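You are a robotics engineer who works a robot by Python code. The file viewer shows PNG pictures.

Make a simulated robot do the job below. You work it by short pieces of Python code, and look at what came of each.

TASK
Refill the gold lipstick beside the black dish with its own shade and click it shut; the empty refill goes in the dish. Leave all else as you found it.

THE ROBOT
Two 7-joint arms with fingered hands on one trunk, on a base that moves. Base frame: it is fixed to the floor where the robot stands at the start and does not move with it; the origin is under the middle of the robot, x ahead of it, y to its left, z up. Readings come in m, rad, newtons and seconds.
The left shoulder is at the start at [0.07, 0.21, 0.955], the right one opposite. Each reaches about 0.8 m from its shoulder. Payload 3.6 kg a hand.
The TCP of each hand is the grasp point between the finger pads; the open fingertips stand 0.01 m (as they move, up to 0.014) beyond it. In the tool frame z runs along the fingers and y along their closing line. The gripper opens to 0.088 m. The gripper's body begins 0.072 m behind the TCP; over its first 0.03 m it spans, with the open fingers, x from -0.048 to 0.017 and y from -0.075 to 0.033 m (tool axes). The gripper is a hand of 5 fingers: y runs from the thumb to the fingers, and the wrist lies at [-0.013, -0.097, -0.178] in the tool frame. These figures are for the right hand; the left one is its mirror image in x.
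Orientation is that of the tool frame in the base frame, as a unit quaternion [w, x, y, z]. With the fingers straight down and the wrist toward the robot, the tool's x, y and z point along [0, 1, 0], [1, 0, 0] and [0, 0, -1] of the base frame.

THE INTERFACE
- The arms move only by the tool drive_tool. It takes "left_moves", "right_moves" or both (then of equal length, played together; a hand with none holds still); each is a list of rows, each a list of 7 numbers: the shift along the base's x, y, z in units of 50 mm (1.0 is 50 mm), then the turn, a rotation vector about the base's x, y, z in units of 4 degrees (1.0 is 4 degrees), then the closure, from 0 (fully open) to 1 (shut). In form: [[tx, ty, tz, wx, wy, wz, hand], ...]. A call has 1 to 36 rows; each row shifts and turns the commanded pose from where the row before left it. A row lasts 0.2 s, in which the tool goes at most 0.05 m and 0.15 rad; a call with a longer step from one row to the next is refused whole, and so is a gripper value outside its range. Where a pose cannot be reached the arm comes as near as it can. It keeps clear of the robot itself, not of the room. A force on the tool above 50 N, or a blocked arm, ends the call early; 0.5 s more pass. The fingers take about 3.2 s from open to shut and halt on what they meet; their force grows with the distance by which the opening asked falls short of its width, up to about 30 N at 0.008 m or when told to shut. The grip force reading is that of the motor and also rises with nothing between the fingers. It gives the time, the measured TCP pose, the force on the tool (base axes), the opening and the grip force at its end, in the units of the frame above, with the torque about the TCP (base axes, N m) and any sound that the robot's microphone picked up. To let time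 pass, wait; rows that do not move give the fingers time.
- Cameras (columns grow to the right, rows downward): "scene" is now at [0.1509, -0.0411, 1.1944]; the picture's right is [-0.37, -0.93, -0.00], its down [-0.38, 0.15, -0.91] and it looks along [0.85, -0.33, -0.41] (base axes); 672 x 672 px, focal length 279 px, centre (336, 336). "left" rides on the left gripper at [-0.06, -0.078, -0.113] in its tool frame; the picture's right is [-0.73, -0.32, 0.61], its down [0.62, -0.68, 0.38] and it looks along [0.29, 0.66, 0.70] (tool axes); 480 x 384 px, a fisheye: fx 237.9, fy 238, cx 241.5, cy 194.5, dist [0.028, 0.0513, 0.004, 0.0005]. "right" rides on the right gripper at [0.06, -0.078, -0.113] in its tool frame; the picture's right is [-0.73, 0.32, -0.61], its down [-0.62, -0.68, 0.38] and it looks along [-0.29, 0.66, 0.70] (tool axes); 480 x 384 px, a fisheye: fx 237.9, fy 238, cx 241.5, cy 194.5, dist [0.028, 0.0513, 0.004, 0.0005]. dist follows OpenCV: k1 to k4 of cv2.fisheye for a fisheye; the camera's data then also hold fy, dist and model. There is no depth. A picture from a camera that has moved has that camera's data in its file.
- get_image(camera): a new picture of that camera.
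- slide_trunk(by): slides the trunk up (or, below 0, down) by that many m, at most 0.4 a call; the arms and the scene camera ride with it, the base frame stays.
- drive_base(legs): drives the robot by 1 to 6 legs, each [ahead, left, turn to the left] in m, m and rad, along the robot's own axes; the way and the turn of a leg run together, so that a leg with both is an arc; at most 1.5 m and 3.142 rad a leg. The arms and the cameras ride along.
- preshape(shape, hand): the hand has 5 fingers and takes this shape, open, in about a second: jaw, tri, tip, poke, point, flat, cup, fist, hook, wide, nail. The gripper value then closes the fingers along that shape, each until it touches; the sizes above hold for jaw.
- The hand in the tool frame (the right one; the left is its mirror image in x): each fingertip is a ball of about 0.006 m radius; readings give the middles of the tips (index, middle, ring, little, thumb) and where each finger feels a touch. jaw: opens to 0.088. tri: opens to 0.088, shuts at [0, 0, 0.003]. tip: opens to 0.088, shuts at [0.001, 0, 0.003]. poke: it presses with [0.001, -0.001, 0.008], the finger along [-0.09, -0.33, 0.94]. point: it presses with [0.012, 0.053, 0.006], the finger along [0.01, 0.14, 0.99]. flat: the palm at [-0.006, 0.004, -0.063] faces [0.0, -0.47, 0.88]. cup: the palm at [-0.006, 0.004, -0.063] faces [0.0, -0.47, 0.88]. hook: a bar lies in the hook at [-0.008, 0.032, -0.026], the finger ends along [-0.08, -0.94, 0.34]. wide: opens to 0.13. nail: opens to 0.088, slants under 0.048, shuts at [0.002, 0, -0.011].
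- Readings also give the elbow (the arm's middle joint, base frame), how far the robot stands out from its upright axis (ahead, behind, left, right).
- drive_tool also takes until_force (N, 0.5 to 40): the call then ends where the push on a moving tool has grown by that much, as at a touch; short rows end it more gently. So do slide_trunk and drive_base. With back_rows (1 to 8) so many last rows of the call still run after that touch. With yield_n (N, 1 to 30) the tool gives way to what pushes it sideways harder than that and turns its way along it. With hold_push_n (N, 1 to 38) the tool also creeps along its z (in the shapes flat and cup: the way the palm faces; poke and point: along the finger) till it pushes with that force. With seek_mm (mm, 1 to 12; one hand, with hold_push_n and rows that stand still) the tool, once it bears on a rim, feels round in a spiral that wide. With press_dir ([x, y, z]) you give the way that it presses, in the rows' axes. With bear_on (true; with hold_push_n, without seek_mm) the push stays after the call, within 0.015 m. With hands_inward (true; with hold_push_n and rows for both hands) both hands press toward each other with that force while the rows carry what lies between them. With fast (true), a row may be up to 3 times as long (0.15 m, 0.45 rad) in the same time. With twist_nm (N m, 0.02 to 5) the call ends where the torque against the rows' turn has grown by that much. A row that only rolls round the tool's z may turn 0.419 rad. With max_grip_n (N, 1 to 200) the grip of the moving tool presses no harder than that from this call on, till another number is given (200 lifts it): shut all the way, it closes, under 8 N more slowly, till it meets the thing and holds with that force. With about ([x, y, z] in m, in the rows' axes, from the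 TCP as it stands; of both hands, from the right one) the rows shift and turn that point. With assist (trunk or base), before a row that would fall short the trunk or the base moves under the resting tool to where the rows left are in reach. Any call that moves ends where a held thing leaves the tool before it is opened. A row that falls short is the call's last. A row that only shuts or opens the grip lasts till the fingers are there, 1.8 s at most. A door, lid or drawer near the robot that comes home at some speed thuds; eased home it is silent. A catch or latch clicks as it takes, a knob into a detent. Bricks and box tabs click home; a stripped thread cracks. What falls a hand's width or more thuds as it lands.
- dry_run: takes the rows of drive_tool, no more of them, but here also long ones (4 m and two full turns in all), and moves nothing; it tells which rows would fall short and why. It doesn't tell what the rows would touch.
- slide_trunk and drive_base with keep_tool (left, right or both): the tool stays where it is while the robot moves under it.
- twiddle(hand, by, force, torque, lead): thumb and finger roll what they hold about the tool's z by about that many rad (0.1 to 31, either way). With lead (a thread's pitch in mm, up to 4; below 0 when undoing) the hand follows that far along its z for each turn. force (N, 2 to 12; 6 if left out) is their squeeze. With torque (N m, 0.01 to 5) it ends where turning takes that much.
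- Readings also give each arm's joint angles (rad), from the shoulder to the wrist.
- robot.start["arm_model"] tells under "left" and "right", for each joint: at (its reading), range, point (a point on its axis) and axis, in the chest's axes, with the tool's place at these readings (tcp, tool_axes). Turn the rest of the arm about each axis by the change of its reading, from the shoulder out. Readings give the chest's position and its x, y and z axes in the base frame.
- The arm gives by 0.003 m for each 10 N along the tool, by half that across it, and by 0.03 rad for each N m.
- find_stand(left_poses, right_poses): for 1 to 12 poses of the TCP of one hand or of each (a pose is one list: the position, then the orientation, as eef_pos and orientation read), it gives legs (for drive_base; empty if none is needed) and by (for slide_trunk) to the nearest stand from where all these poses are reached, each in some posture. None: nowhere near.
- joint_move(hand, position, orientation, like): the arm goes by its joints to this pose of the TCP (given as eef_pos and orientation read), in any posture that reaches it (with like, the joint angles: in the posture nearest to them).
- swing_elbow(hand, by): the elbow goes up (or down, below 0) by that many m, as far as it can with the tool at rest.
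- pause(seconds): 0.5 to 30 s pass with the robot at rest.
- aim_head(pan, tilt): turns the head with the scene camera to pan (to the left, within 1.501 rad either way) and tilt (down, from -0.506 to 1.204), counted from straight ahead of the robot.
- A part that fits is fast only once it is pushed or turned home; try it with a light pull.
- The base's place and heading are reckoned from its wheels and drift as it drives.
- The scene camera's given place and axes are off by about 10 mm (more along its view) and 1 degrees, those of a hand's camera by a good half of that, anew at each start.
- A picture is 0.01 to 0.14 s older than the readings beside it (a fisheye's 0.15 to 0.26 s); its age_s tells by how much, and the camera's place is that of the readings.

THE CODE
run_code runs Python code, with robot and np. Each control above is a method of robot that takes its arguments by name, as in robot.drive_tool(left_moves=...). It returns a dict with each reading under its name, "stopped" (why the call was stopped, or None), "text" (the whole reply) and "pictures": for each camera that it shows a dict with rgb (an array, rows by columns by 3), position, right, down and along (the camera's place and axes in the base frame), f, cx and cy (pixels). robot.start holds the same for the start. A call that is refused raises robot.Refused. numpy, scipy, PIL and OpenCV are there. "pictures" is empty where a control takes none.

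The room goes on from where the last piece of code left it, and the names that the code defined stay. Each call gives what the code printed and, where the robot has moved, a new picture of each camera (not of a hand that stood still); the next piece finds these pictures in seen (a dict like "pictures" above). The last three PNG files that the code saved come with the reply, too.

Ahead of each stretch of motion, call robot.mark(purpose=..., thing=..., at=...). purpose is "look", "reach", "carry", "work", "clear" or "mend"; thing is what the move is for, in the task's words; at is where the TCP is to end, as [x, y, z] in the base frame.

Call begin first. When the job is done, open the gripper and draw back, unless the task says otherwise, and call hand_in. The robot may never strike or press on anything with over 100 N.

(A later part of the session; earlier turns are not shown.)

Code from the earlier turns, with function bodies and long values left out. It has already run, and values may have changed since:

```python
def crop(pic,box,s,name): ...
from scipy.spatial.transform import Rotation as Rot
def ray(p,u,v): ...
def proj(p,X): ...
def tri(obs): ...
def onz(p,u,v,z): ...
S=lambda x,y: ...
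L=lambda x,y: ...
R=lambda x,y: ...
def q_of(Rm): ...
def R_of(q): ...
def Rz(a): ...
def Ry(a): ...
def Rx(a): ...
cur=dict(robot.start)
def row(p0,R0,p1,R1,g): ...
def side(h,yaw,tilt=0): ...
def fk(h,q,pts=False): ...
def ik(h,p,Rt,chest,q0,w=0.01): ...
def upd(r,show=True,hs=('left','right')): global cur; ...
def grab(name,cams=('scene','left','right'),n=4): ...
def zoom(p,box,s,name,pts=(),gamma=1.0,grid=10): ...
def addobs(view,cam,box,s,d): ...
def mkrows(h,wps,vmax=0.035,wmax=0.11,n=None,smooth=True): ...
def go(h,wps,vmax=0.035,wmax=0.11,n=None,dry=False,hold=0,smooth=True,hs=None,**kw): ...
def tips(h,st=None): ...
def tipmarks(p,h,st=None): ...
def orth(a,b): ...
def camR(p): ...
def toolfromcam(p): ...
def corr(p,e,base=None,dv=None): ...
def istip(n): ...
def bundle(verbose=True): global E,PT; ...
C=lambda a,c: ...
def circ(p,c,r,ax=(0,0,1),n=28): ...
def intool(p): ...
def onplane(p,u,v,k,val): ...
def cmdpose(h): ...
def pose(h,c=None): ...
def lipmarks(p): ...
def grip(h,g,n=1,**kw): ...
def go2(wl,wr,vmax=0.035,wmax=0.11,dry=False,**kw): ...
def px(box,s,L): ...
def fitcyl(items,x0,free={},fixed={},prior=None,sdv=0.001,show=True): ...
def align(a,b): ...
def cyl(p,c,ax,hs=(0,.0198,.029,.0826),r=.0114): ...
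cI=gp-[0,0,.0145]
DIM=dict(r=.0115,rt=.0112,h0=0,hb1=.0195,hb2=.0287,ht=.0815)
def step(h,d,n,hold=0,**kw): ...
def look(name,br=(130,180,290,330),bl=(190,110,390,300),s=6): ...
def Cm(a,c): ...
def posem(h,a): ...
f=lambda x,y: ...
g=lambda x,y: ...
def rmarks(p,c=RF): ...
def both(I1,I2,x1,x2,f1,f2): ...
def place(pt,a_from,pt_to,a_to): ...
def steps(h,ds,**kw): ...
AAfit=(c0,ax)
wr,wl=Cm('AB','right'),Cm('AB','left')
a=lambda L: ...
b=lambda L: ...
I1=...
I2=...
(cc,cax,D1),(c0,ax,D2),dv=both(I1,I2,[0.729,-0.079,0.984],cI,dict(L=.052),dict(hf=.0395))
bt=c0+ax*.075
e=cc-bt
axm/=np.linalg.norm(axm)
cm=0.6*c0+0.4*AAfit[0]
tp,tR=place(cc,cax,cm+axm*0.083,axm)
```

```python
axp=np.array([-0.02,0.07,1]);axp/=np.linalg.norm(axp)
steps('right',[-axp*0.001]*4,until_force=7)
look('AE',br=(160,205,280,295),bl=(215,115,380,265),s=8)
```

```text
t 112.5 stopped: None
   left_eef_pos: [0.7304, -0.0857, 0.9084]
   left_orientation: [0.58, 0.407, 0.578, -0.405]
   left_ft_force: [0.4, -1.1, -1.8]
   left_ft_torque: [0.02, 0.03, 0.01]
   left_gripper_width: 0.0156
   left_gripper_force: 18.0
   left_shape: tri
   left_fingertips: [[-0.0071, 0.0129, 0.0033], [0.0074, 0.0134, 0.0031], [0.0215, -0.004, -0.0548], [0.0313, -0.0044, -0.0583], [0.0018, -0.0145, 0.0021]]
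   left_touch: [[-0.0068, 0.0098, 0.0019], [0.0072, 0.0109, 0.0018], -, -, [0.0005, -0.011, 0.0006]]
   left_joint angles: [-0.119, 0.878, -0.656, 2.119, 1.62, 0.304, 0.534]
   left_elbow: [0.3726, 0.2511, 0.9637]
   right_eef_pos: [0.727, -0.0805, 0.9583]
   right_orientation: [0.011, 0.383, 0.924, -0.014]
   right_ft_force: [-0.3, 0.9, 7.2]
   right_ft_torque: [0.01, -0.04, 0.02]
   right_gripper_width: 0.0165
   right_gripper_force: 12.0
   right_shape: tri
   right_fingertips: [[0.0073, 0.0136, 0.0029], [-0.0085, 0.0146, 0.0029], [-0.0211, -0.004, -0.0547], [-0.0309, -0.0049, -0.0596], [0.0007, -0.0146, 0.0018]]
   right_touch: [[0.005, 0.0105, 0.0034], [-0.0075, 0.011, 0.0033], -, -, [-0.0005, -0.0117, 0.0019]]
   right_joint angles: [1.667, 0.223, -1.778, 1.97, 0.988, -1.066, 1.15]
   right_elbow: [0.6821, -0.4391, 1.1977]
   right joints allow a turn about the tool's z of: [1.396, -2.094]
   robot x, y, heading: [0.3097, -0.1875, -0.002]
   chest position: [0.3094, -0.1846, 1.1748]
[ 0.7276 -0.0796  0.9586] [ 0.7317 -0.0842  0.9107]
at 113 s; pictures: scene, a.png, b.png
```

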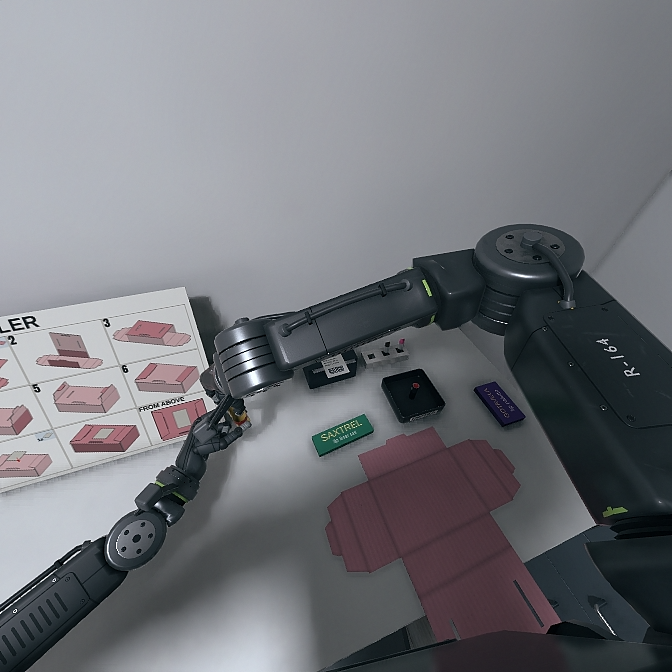

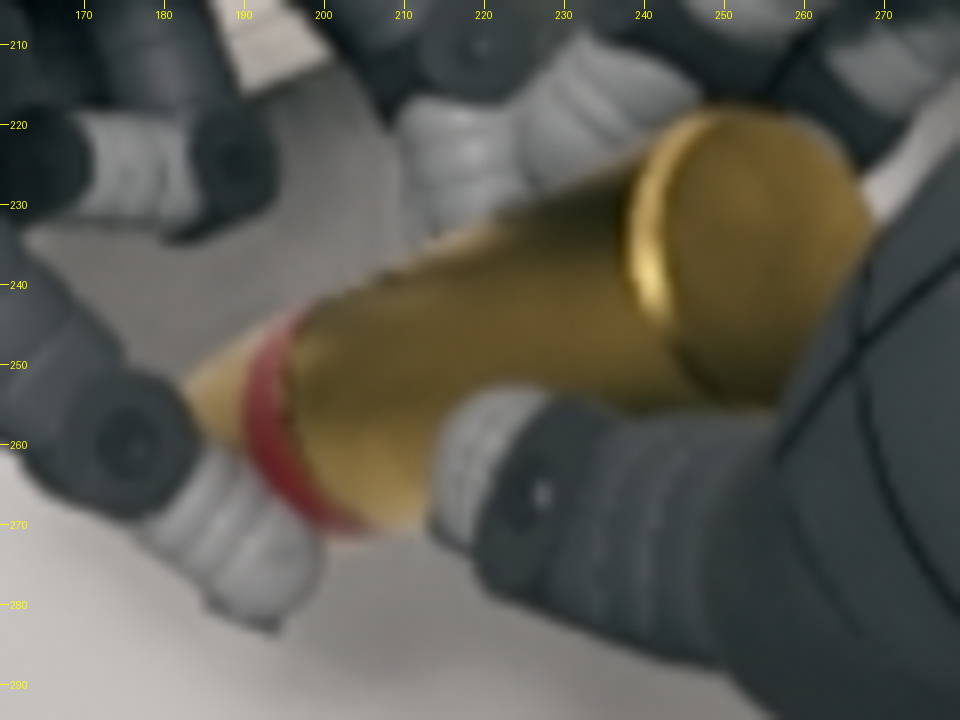

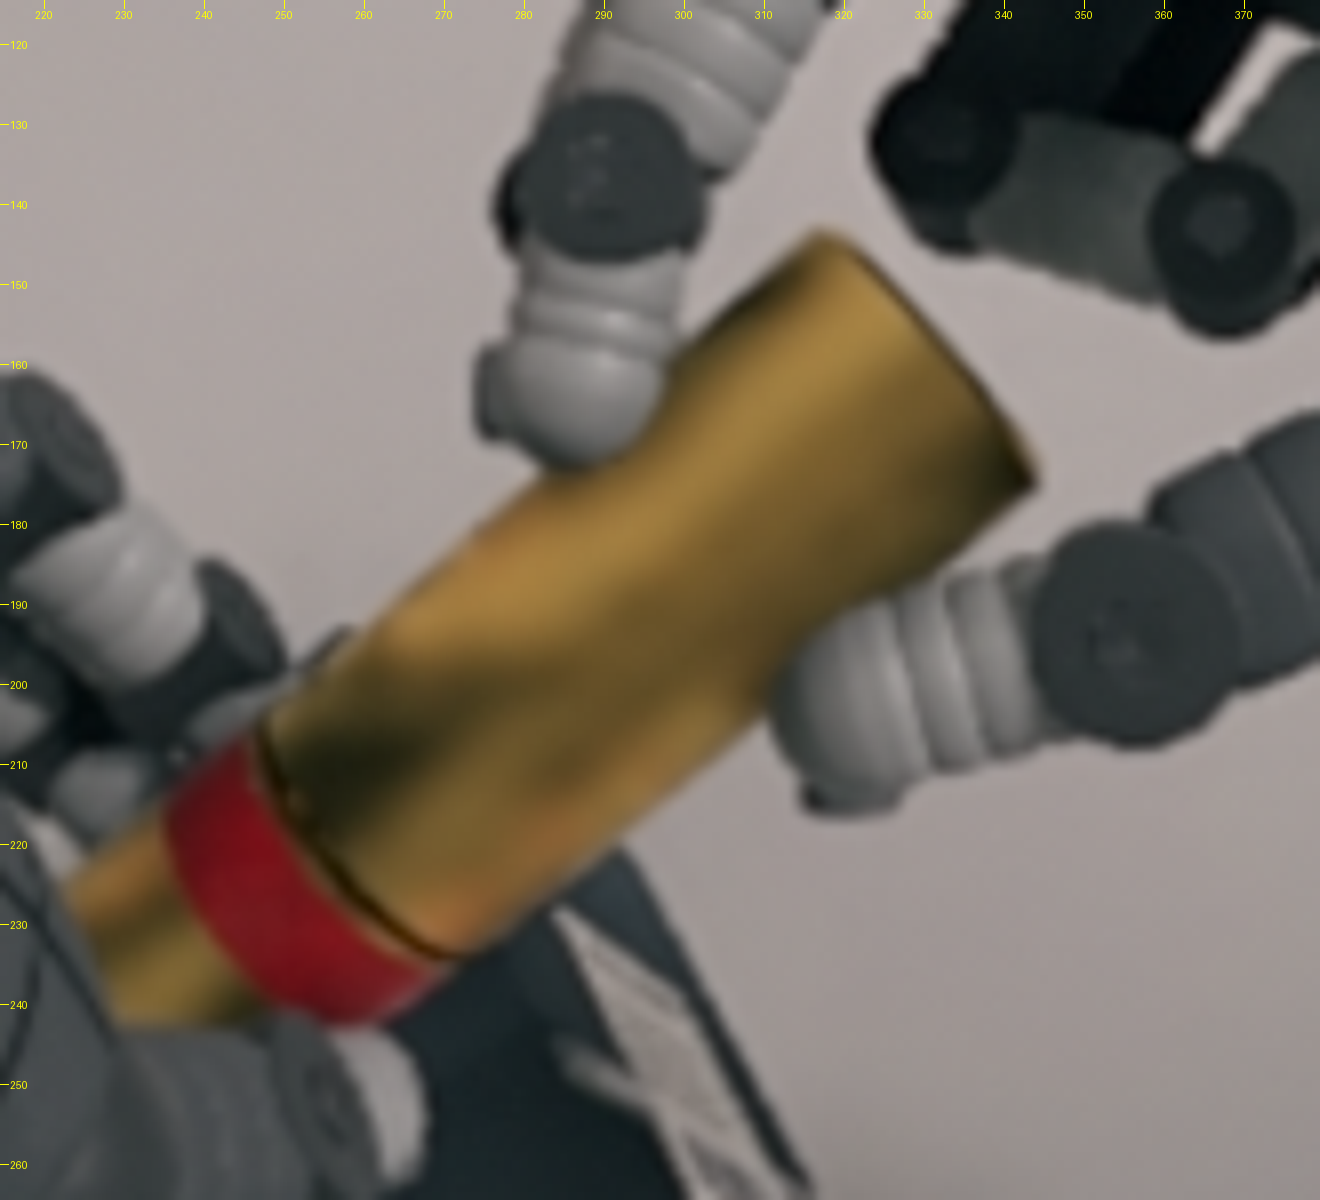

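```python
steps('right',[-axp*0.004]*2,until_force=10,max_grip_n=15)
look('AF',br=(160,205,280,295),bl=(215,115,380,265),s=8)
```

```text
t 113.5 stopped: None
   left_eef_pos: [0.7315, -0.0866, 0.909]
   left_orientation: [0.582, 0.405, 0.577, -0.406]
   left_ft_force: [-1.7, -2.1, -4.1]
   left_ft_torque: [-0.15, 0.04, 0.01]
   left_gripper_width: 0.01
   left_gripper_force: 17.7
   left_shape: tri
   left_fingertips: [[-0.0072, 0.0066, 0.0009], [0.0078, 0.0014, -0.0025], [0.0215, -0.004, -0.0548], [0.0313, -0.0044, -0.0583], [-0.0006, -0.0046, -0.0002]]
   left_touch: [[-0.0092, 0.0116, -0.0088], -, [0.02, 0.0008, -0.0374], -, [-0.002, -0.0066, -0.0109]]
   left_joint angles: [-0.12, 0.874, -0.658, 2.117, 1.616, 0.305, 0.538]
   left_elbow: [0.3738, 0.2472, 0.9621]
   right_eef_pos: [0.7277, -0.0798, 0.9497]
   right_orientation: [0.012, 0.383, 0.924, -0.01]
   right_ft_force: [2.3, 3.4, 9.0]
   right_ft_torque: [0.18, -0.12, 0.02]
   right_gripper_width: 0.0164
   right_gripper_force: 15.6
   right_shape: tri
   right_fingertips: [[0.008, 0.0119, 0.0027], [-0.0068, 0.0144, 0.0032], [-0.0211, -0.004, -0.0547], [-0.0309, -0.0049, -0.0596], [-0.0001, -0.0154, 0.002]]
   right_touch: [[0.0056, 0.0086, 0.004], [-0.005, 0.0108, 0.0048], -, -, [-0.001, -0.0118, 0.0021]]
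   right_joint angles: [1.648, 0.225, -1.787, 1.967, 0.958, -1.058, 1.159]
   right_elbow: [0.6818, -0.4357, 1.191]
   right joints allow a turn about the tool's z of: [1.396, -2.094]
   robot x, y, heading: [0.3097, -0.1875, -0.002]
   chest position: [0.3093, -0.1846, 1.1748]
[ 0.7293 -0.0795  0.9511] [ 0.7318 -0.0859  0.9079]
at 114 s; pictures: scene, right, left, a.png, b.png
```

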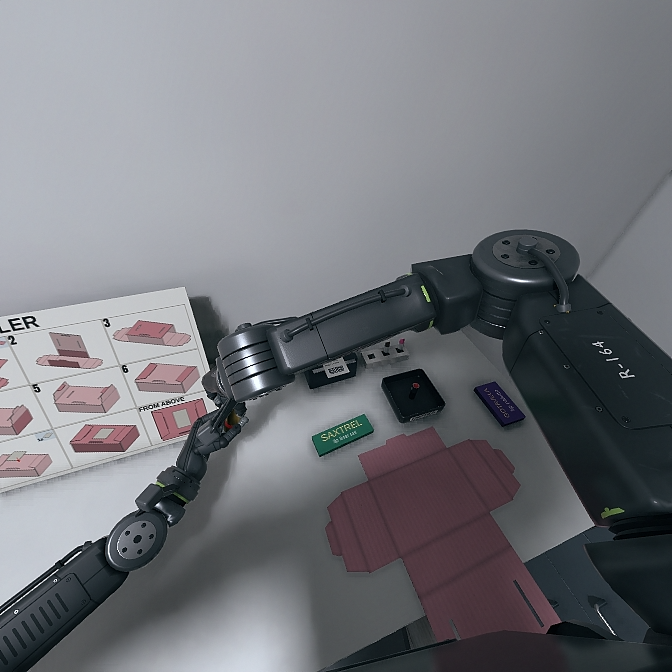

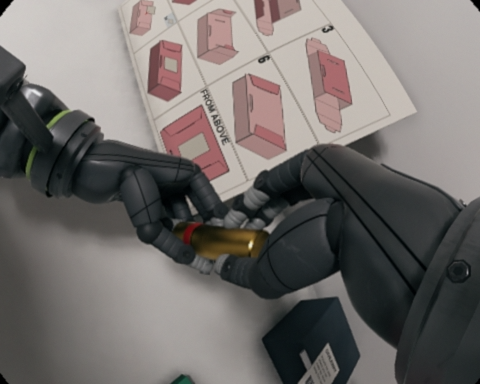

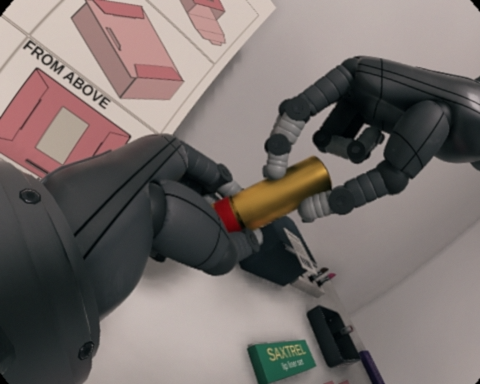

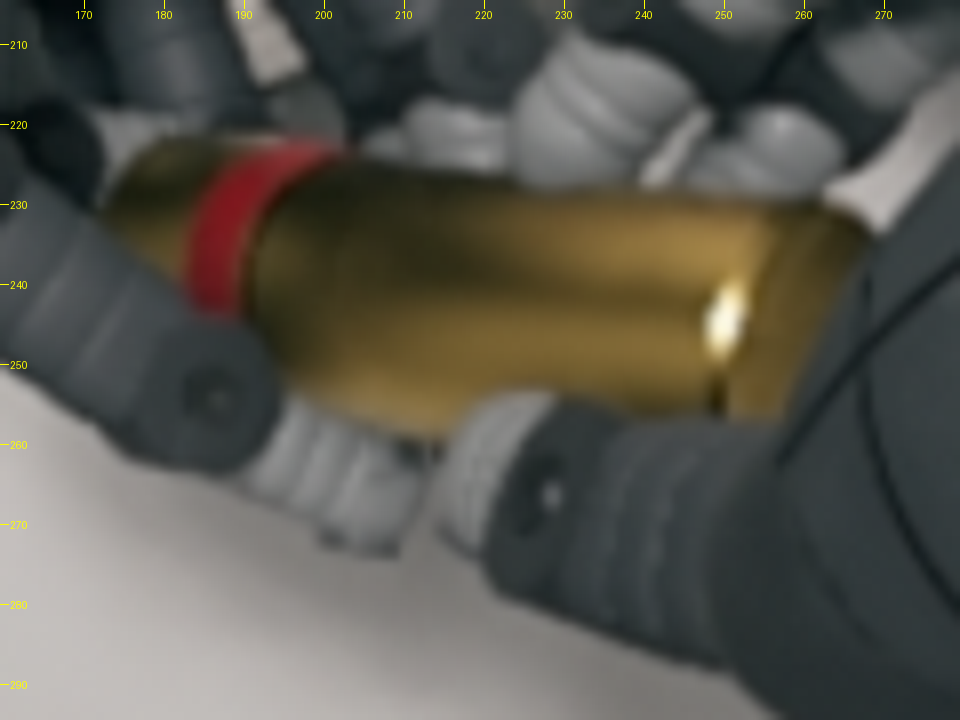

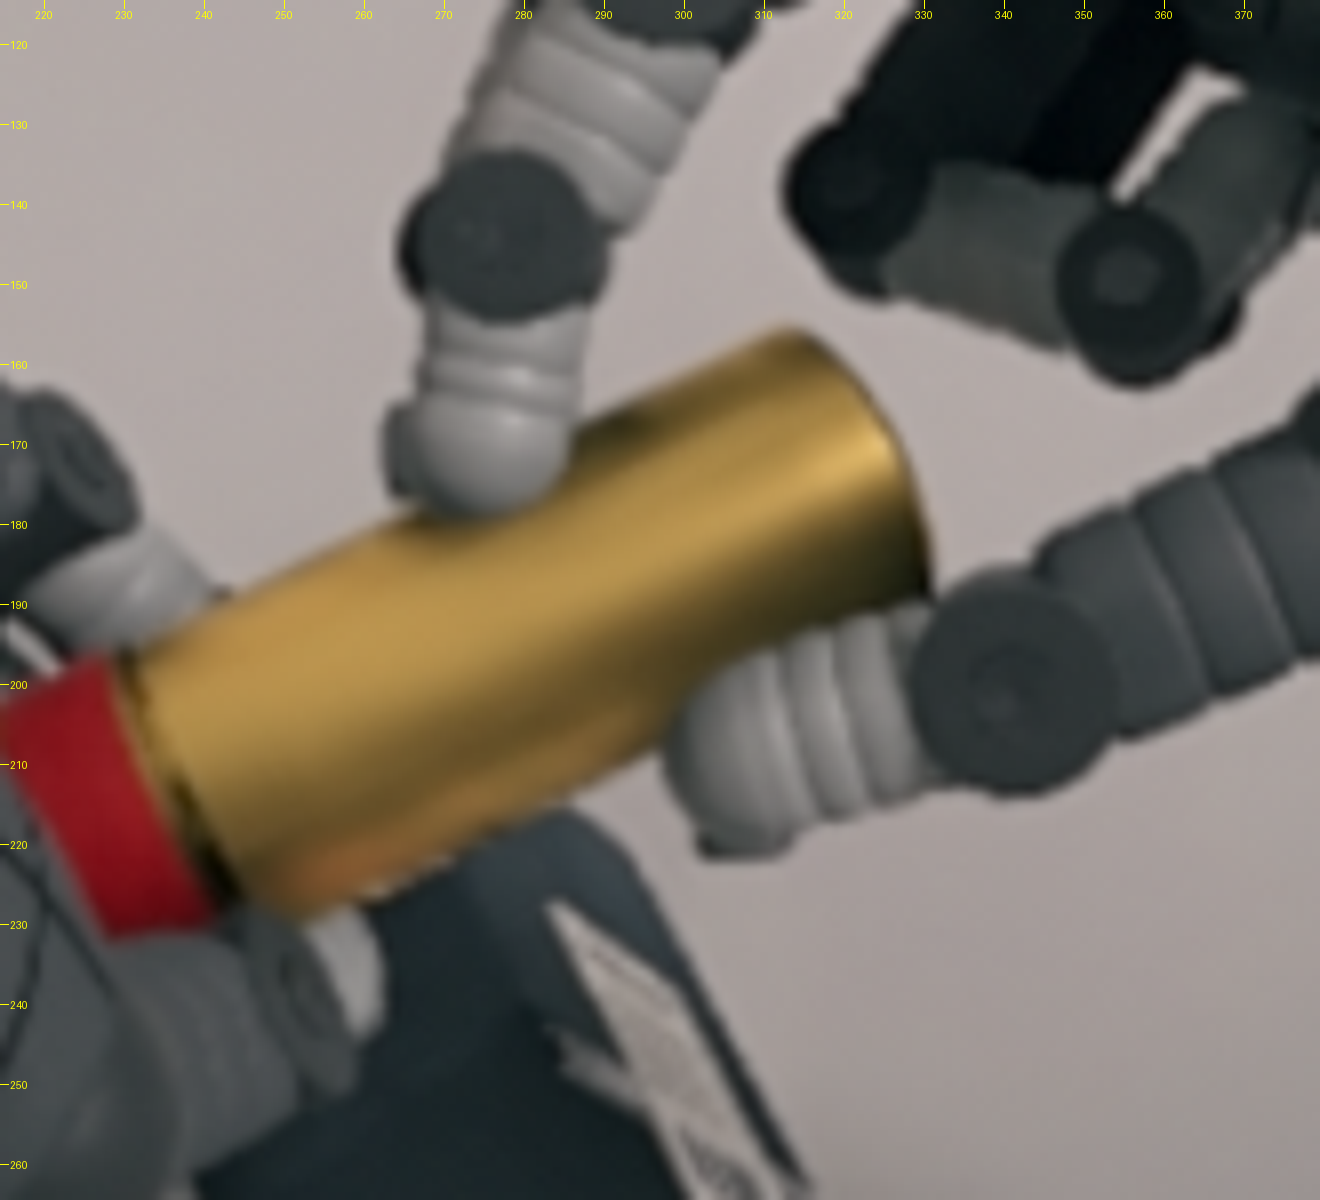

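```python
wr,wl=Cm('AF','right'),Cm('AF','left');a=lambda L:px((160,205),8,L);b=lambda L:px((215,115),8,L)
def fitcyl2(items,x0,t0,**k):
    return fitcyl(items,x0,**k)
I1=[(wr,'side','r',0,a([(380,162),(480,174),(620,188),(780,201),(380,434),(420,440)])),(wr,'ring','r','h0',a([(250,270),(275,205),(330,165)])),(wr,'ring','rt','L',a([(835,203),(870,235),(722,330),(717,400),(755,245)])),
 (wl,'side','r',0,b([(270,577),(380,524),(620,405),(740,341),(620,766),(540,808),(420,870)])),(wl,'ring','r','h0',b([(145,675),(188,775),(235,875)])),(wl,'ring','rt','L',b([(820,337),(890,425),(928,530)]))]
cc,cax,D1=fitcyl(I1,[0.727,-0.07,0.92],fixed=DIM,free=dict(L=.052),sdv=.0008,prior=lambda c,ax,D:[(D['L']-.0522)/.0005])
pl,Rl=posem('left','AF');pr,Rr=posem('right','AF')
bot=cc-cax*.032
print('tilt',np.degrees(np.arccos(cax[2])),'bottom',bot,'in left',Rl.T@(bot-pl),Rl.T@cax,'in right',Rr.T@(cc-pr),Rr.T@cax)
for i,t in enumerate(cur['left_touch']):
    if isinstance(t,(list,tuple)):
        X=pl+Rl@np.array(t)-bot;h=X@cax;print(i,'h',round(h,4),'radial (left tool)',Rl.T@(X-h*cax),np.linalg.norm(X-h*cax).round(4))
print(cur['left_touch'])
zoom(C('AF','right'),(120,170,290,300),7,'a.png',gamma=.6)
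zoom(C('AF','left'),(160,140,350,300),6,'b.png',gamma=.6)
zoom(C('AF','scene'),(195,385,275,455),12,'c.png',gamma=.6)
```

```text
c [ 0.7272 -0.0692  0.917 ] ax [ 0.1126 -0.323   0.9397] {'L': 0.0522} dv [0.0003 0.0019 0.0002] rms 0.31
[ 0.4  0.  -0.2 -0.3  0.6  0.2  0.3 -0.1 -0.1 -0.5  0.4  0.1  0.2 -0.3  0.3 -0.  -0.2  0.2 -0.   0.   0.2  0.3  0.1 -0.5  0.1  0.3 -0.3 -0.   0.1  0.9  0.1]
tilt 20.003027497389784 bottom [ 0.7236 -0.0589  0.887 ] in left [ 0.0215  0.0022 -0.0284] [-0.938  -0.0039  0.3466] in right [0.0096 0.0069 0.0339] [-0.3346 -0.1594 -0.9289]
0 h 0.0356 radial (left tool) [0.0027 0.0095 0.0073] 0.0123
2 h -0.0017 radial (left tool) [-0.0031 -0.0014 -0.0084] 0.0091
4 h 0.0282 radial (left tool) [ 0.0029 -0.0087  0.0078] 0.012
[[-0.0092, 0.0116, -0.0088], None, [0.02, 0.0008, -0.0374], None, [-0.002, -0.0066, -0.0109]]
at 114 s; pictures: a.png, b.png, c.png
```

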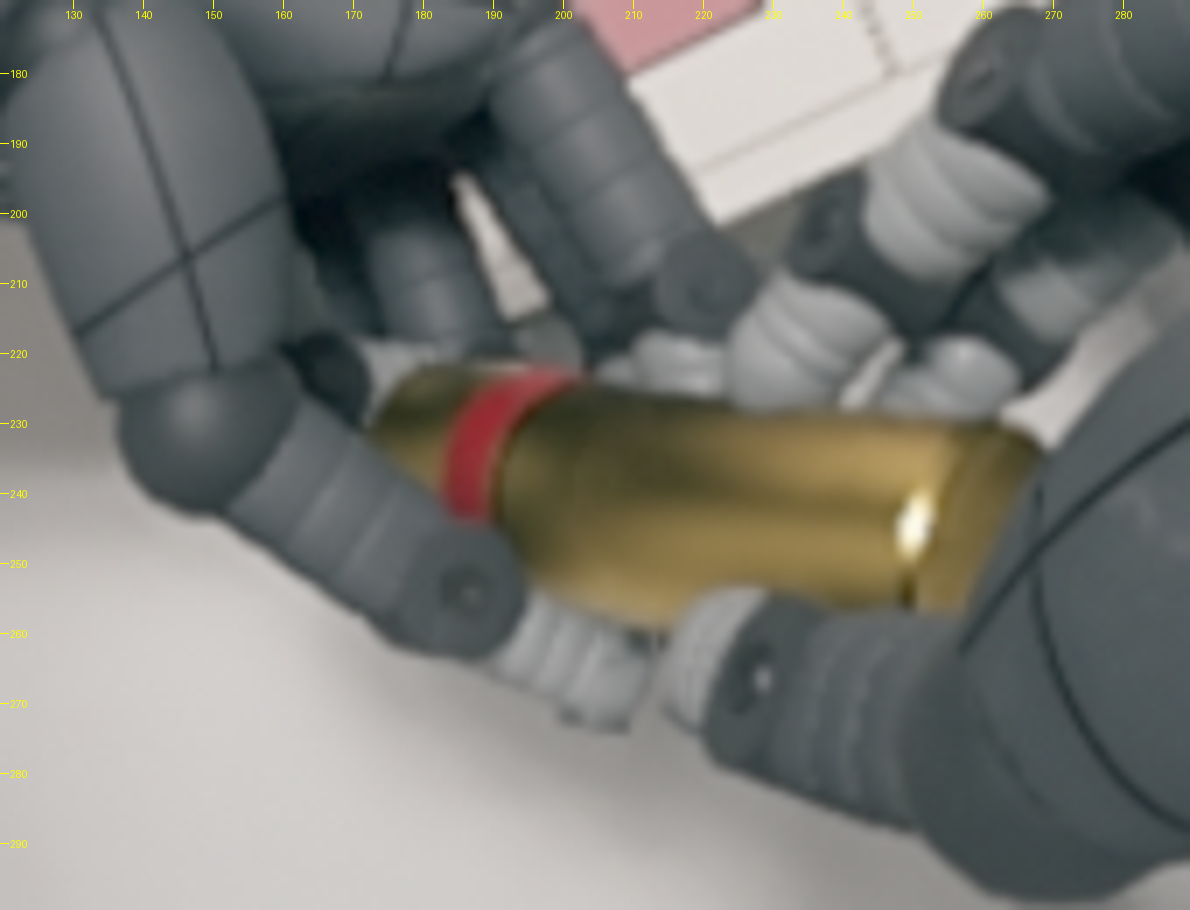

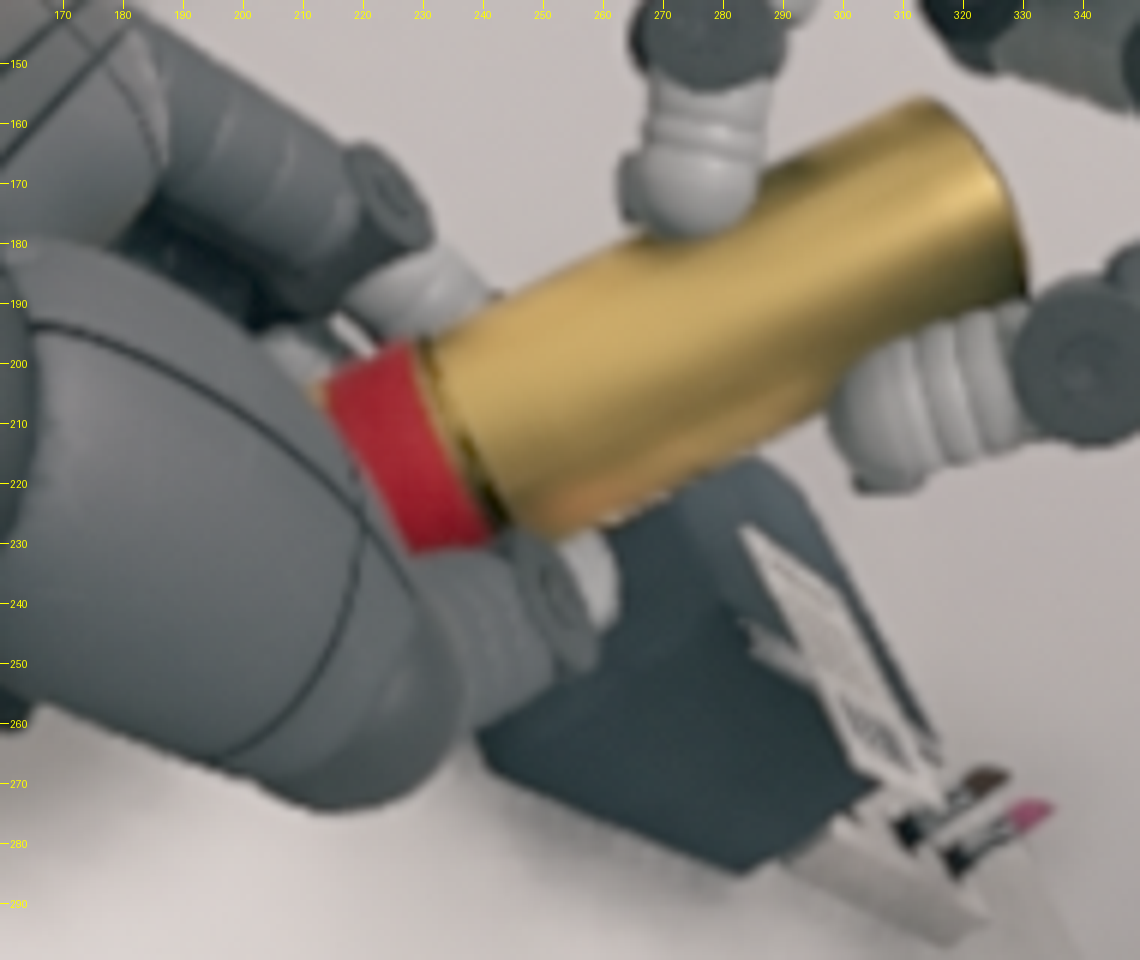

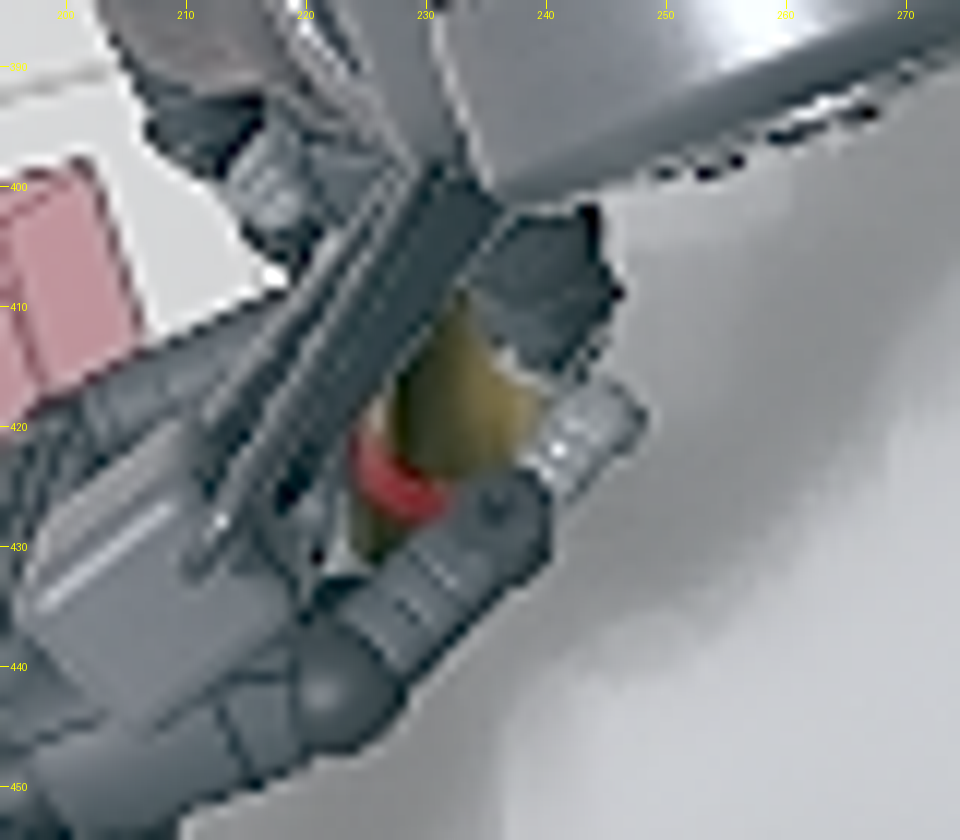

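```python
def cmd(h):
    B=cmdpose(h);T=np.array(cur[h+'_fingertips']);Rm=R_of(cur[h+'_orientation']);return (B-T@Rm.T).mean(0)
cl,cr=cmd('left'),cmd('right');print('commanded',cl,cr,'measured',cur['left_eef_pos'],cur['right_eef_pos'])
yL=Rl[:,1].copy();yL[2]=0;yL/=np.linalg.norm(yL)
TH=np.radians(48);print('left z after',Rot.from_rotvec(yL*TH).apply(Rl[:,2]),'axis after',Rot.from_rotvec(yL*TH).apply(cax))
N=18;w=np.ones(N);w[[0,-1]]=.25;w[[1,-2]]=.55;w[[2,-3]]=.85;s=np.r_[0,np.cumsum(w)/w.sum()]
dT=np.array([-0.025,0.0,0.822-pl[2]])
rowsL=[];rowsR=[]
for k in range(N):
    f=lambda u:Rot.from_rotvec(yL*TH*u).apply(cr-cl+cax*0.0015*min(1,u*4))
    rv=list(np.degrees(yL*TH*(s[k+1]-s[k]))/4);d=dT*(s[k+1]-s[k])
    rowsL.append([float(x) for x in list(d/.05)+rv+[1]]);rowsR.append([float(x) for x in list((d+f(s[k+1])-f(s[k]))/.05)+rv+[1]])
print(robot.dry_run(left_moves=rowsL,right_moves=rowsR)['text'])
chest=np.array(cur['chest position']);dR=Rot.from_rotvec(yL*TH).as_matrix()
print(ik('left',pl+dT,dR@Rl,chest,np.array(cur['left_joint angles']),w=1e-4))
print(ik('right',pl+dT+dR@(pr-pl),dR@Rr,chest,np.array(cur['right_joint angles']),w=1e-4))
```

```text
commanded [ 0.7316 -0.0852  0.9103] [ 0.7274 -0.0805  0.947 ] measured [0.7315, -0.0866, 0.909] [0.7277, -0.0798, 0.9497]
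left z after [ 0.2311 -0.6318 -0.7399] axis after [ 0.3137 -0.8725  0.3746]
every row is in reach
left fingertips at the last pose, as now bent (base frame): [[0.716, -0.088, 0.827], [0.706, -0.078, 0.819], [0.685, -0.037, 0.85], [0.681, -0.028, 0.846], [0.703, -0.088, 0.823]]
right fingertips at the last pose, as now bent (base frame): [[0.716, -0.097, 0.86], [0.727, -0.103, 0.851], [0.737, -0.158, 0.876], [0.743, -0.166, 0.872], [0.701, -0.117, 0.847]]
(array([ 1.0579,  0.9706, -1.9764,  2.2863,  2.8623,  1.0334, -0.5069]), np.float64(4.8256718958882254e-08), array([0.5424, 0.2653, 1.0687]))
(array([ 0.8961,  0.6488, -1.5271,  1.851 ,  1.152 , -0.1867,  0.567 ]), np.float64(7.079946037109973e-07), array([ 0.5832, -0.5555,  1.0136]))
at 114 s; pictures: scene
```

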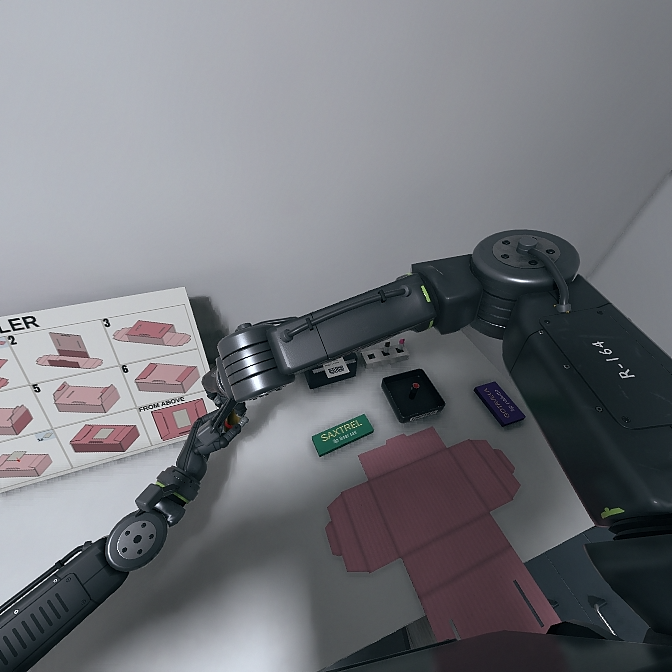

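```python
def rigid(u0,u1,N):
    w=np.ones(N);w[[0,-1]]=.25;w[[1,-2]]=.55;w[[2,-3]]=.85;s=u0+(u1-u0)*np.r_[0,np.cumsum(w)/w.sum()]
    A=[];B=[]
    f=lambda u:Rot.from_rotvec(yL*TH*u).apply(cr-cl+cax*0.001*min(1,u*4))
    for k in range(N):
        rv=list(np.degrees(yL*TH*(s[k+1]-s[k]))/4);d=dT*(s[k+1]-s[k])
        A.append([float(x) for x in list(d/.05)+rv+[1]]);B.append([float(x) for x in list((d+f(s[k+1])-f(s[k]))/.05)+rv+[1]])
    return A,B
robot.mark(purpose="mend",thing="gold lipstick",at=[0.712,-0.11,0.853])
A_,B_=rigid(0,.5,14)
upd(robot.drive_tool(left_moves=A_,right_moves=B_))
look('AG',br=(120,170,290,300),bl=(160,140,350,300),s=6)
```

```text
t 116.9 stopped: None
   left_eef_pos: [0.7193, -0.0857, 0.8652]
   left_orientation: [0.449, 0.483, 0.684, -0.311]
   left_ft_force: [-3.1, -0.6, -0.4]
   left_ft_torque: [-0.08, -0.03, 0.03]
   left_gripper_width: 0.0073
   left_gripper_force: 17.7
   left_shape: tri
   left_fingertips: [[-0.0052, 0.006, 0.0027], [0.0091, -0.0023, -0.0025], [0.0209, -0.0029, -0.0561], [0.0313, -0.0044, -0.0583], [-0.0007, -0.005, 0.0004]]
   left_touch: [[-0.006, 0.012, -0.0111], [0.0113, 0.0111, -0.0146], [0.0199, 0.0052, -0.0343], -, [-0.0011, -0.0077, -0.0108]]
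   left_joint angles: [0.206, 1.066, -1.058, 2.234, 2.489, 0.559, -0.367]
   left_elbow: [0.4263, 0.2801, 1.0116]
   right_eef_pos: [0.7224, -0.0975, 0.9071]
   right_orientation: [-0.131, 0.375, 0.907, 0.14]
   right_ft_force: [2.6, -1.1, 5.4]
   right_ft_torque: [0.13, -0.05, -0.09]
   right_gripper_width: 0.0156
   right_gripper_force: 15.4
   right_shape: tri
   right_fingertips: [[0.0081, 0.0107, 0.003], [-0.0068, 0.0144, 0.0032], [-0.0211, -0.004, -0.0547], [-0.0309, -0.0049, -0.0596], [-0.0001, -0.0154, 0.002]]
   right_touch: [[0.0063, 0.009, 0.0038], [-0.0066, 0.0114, 0.0033], -, -, [-0.0013, -0.0124, 0.002]]
   right_joint angles: [1.368, 0.496, -1.766, 2.018, 0.714, -0.648, 1.222]
   right_elbow: [0.6505, -0.5177, 1.1119]
   left joints allow a turn about the tool's z of: [0.349, -0.349]
   right joints allow a turn about the tool's z of: [2.967, -3.142]
   robot x, y, heading: [0.3097, -0.1875, -0.002]
   chest position: [0.3085, -0.1858, 1.1761]
[ 0.7226 -0.0958  0.908 ] [ 0.7184 -0.0853  0.8673]
at 117 s; pictures: scene, right, left, a.png, b.png
```

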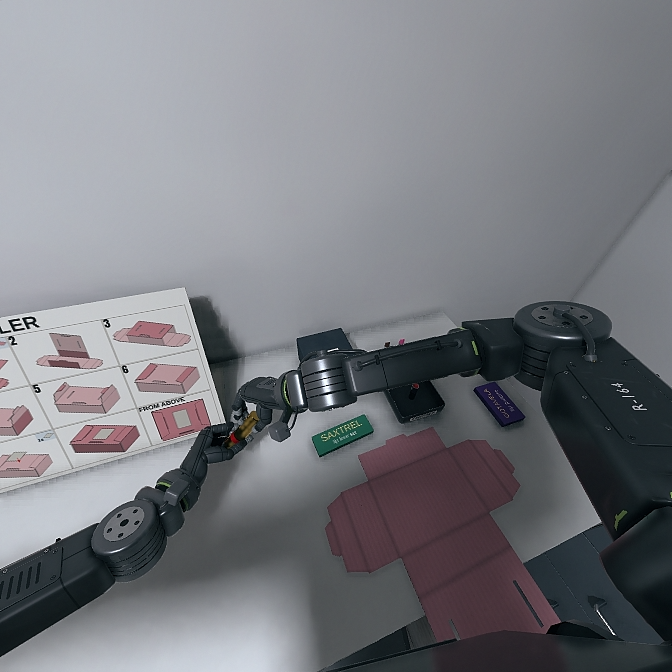

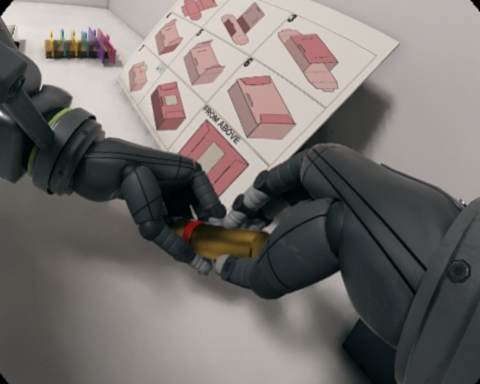

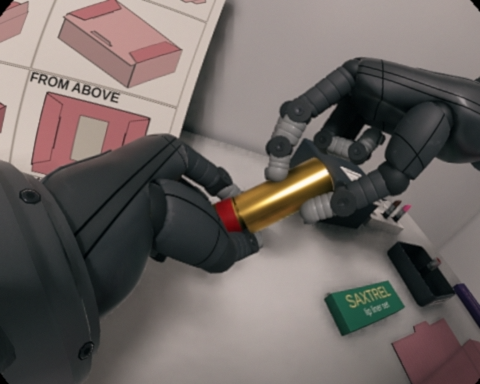

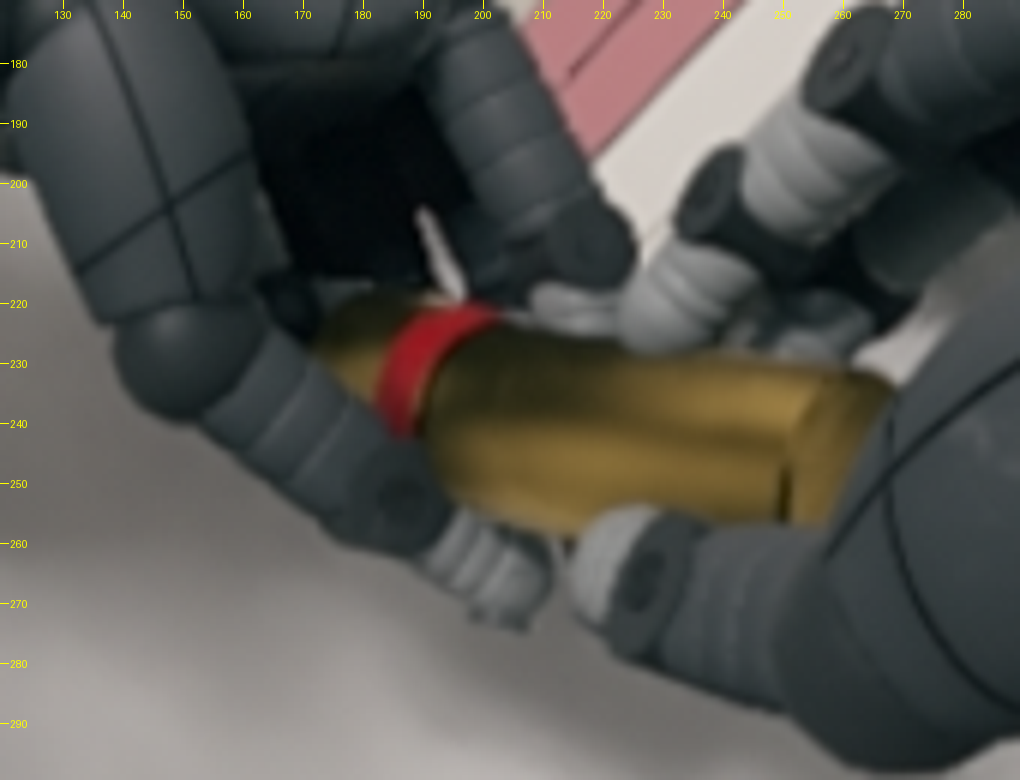

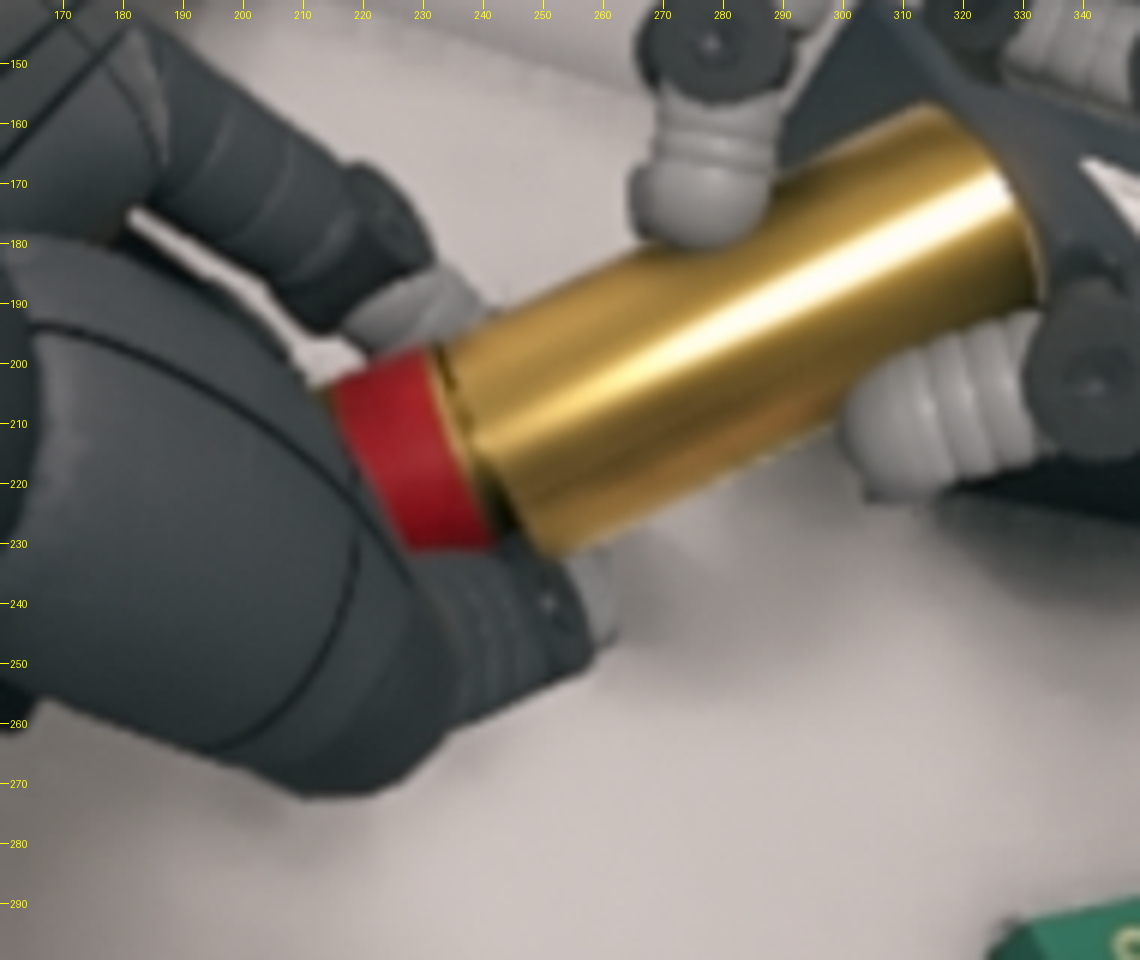

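```python
A_,B_=rigid(.5,1,15)
t=robot.dry_run(left_moves=A_,right_moves=B_)['text'];print(t)
if t.startswith('every'):
    upd(robot.drive_tool(left_moves=A_,right_moves=B_))
    look('AH',br=(120,170,290,300),bl=(160,140,350,300),s=6)
    zoom(C('AH','scene'),(205,395,315,485),9,'c.png',gamma=.7)
```

```text
every row is in reach
left fingertips at the last pose, as now bent (base frame): [[0.714, -0.088, 0.825], [0.702, -0.078, 0.82], [0.686, -0.036, 0.851], [0.681, -0.028, 0.847], [0.701, -0.088, 0.823]]
right fingertips at the last pose, as now bent (base frame): [[0.716, -0.097, 0.859], [0.727, -0.102, 0.85], [0.737, -0.158, 0.876], [0.743, -0.165, 0.872], [0.701, -0.116, 0.847]]
t 120.3 stopped: None
   left_eef_pos: [0.7067, -0.0853, 0.8225]
   left_orientation: [0.295, 0.534, 0.764, -0.209]
   left_ft_force: [-1.0, 4.0, -0.8]
   left_ft_torque: [-0.07, 0.01, 0.08]
   left_gripper_width: 0.0058
   left_gripper_force: 18.1
   left_shape: tri
   left_fingertips: [[-0.0089, 0.0057, 0.002], [0.0079, -0.0032, -0.0037], [0.0215, -0.0034, -0.0554], [0.0313, -0.0044, -0.0583], [-0.0011, -0.0049, 0.0016]]
   left_touch: [[-0.0097, 0.0111, -0.0128], [0.0052, 0.01, -0.0148], -, -, [-0.0018, -0.0099, -0.0176]]
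   left_joint angles: [1.082, 0.986, -2.005, 2.293, 2.848, 1.026, -0.483]
   left_elbow: [0.5415, 0.2618, 1.071]
   right_eef_pos: [0.7141, -0.1102, 0.8568]
   right_orientation: [-0.267, 0.352, 0.85, 0.288]
   right_ft_force: [2.2, -2.6, 7.1]
   right_ft_torque: [0.16, 0.0, -0.1]
   right_gripper_width: 0.0162
   right_gripper_force: 15.1
   right_shape: tri
   right_fingertips: [[0.008, 0.012, 0.0024], [-0.008, 0.0147, 0.0026], [-0.0211, -0.004, -0.0547], [-0.0309, -0.0049, -0.0596], [-0.0001, -0.0154, 0.002]]
   right_touch: [[0.0054, 0.01, 0.0039], [-0.0074, 0.0108, 0.0041], -, -, [-0.001, -0.0114, 0.0015]]
   right_joint angles: [1.051, 0.63, -1.716, 1.857, 0.614, -0.103, 1.201]
   right_elbow: [0.6014, -0.5537, 1.0403]
   left joints allow a turn about the tool's z of: [5.585, 0.0]
   right joints allow a turn about the tool's z of: [3.491, -2.269]
   robot x, y, heading: [0.3097, -0.1875, -0.002]
   chest position: [0.309, -0.1852, 1.1758]
[ 0.7157 -0.1104  0.8563] [ 0.7063 -0.0853  0.8223]
at 120 s; pictures: scene, right, left, a.png, b.png, c.png
```

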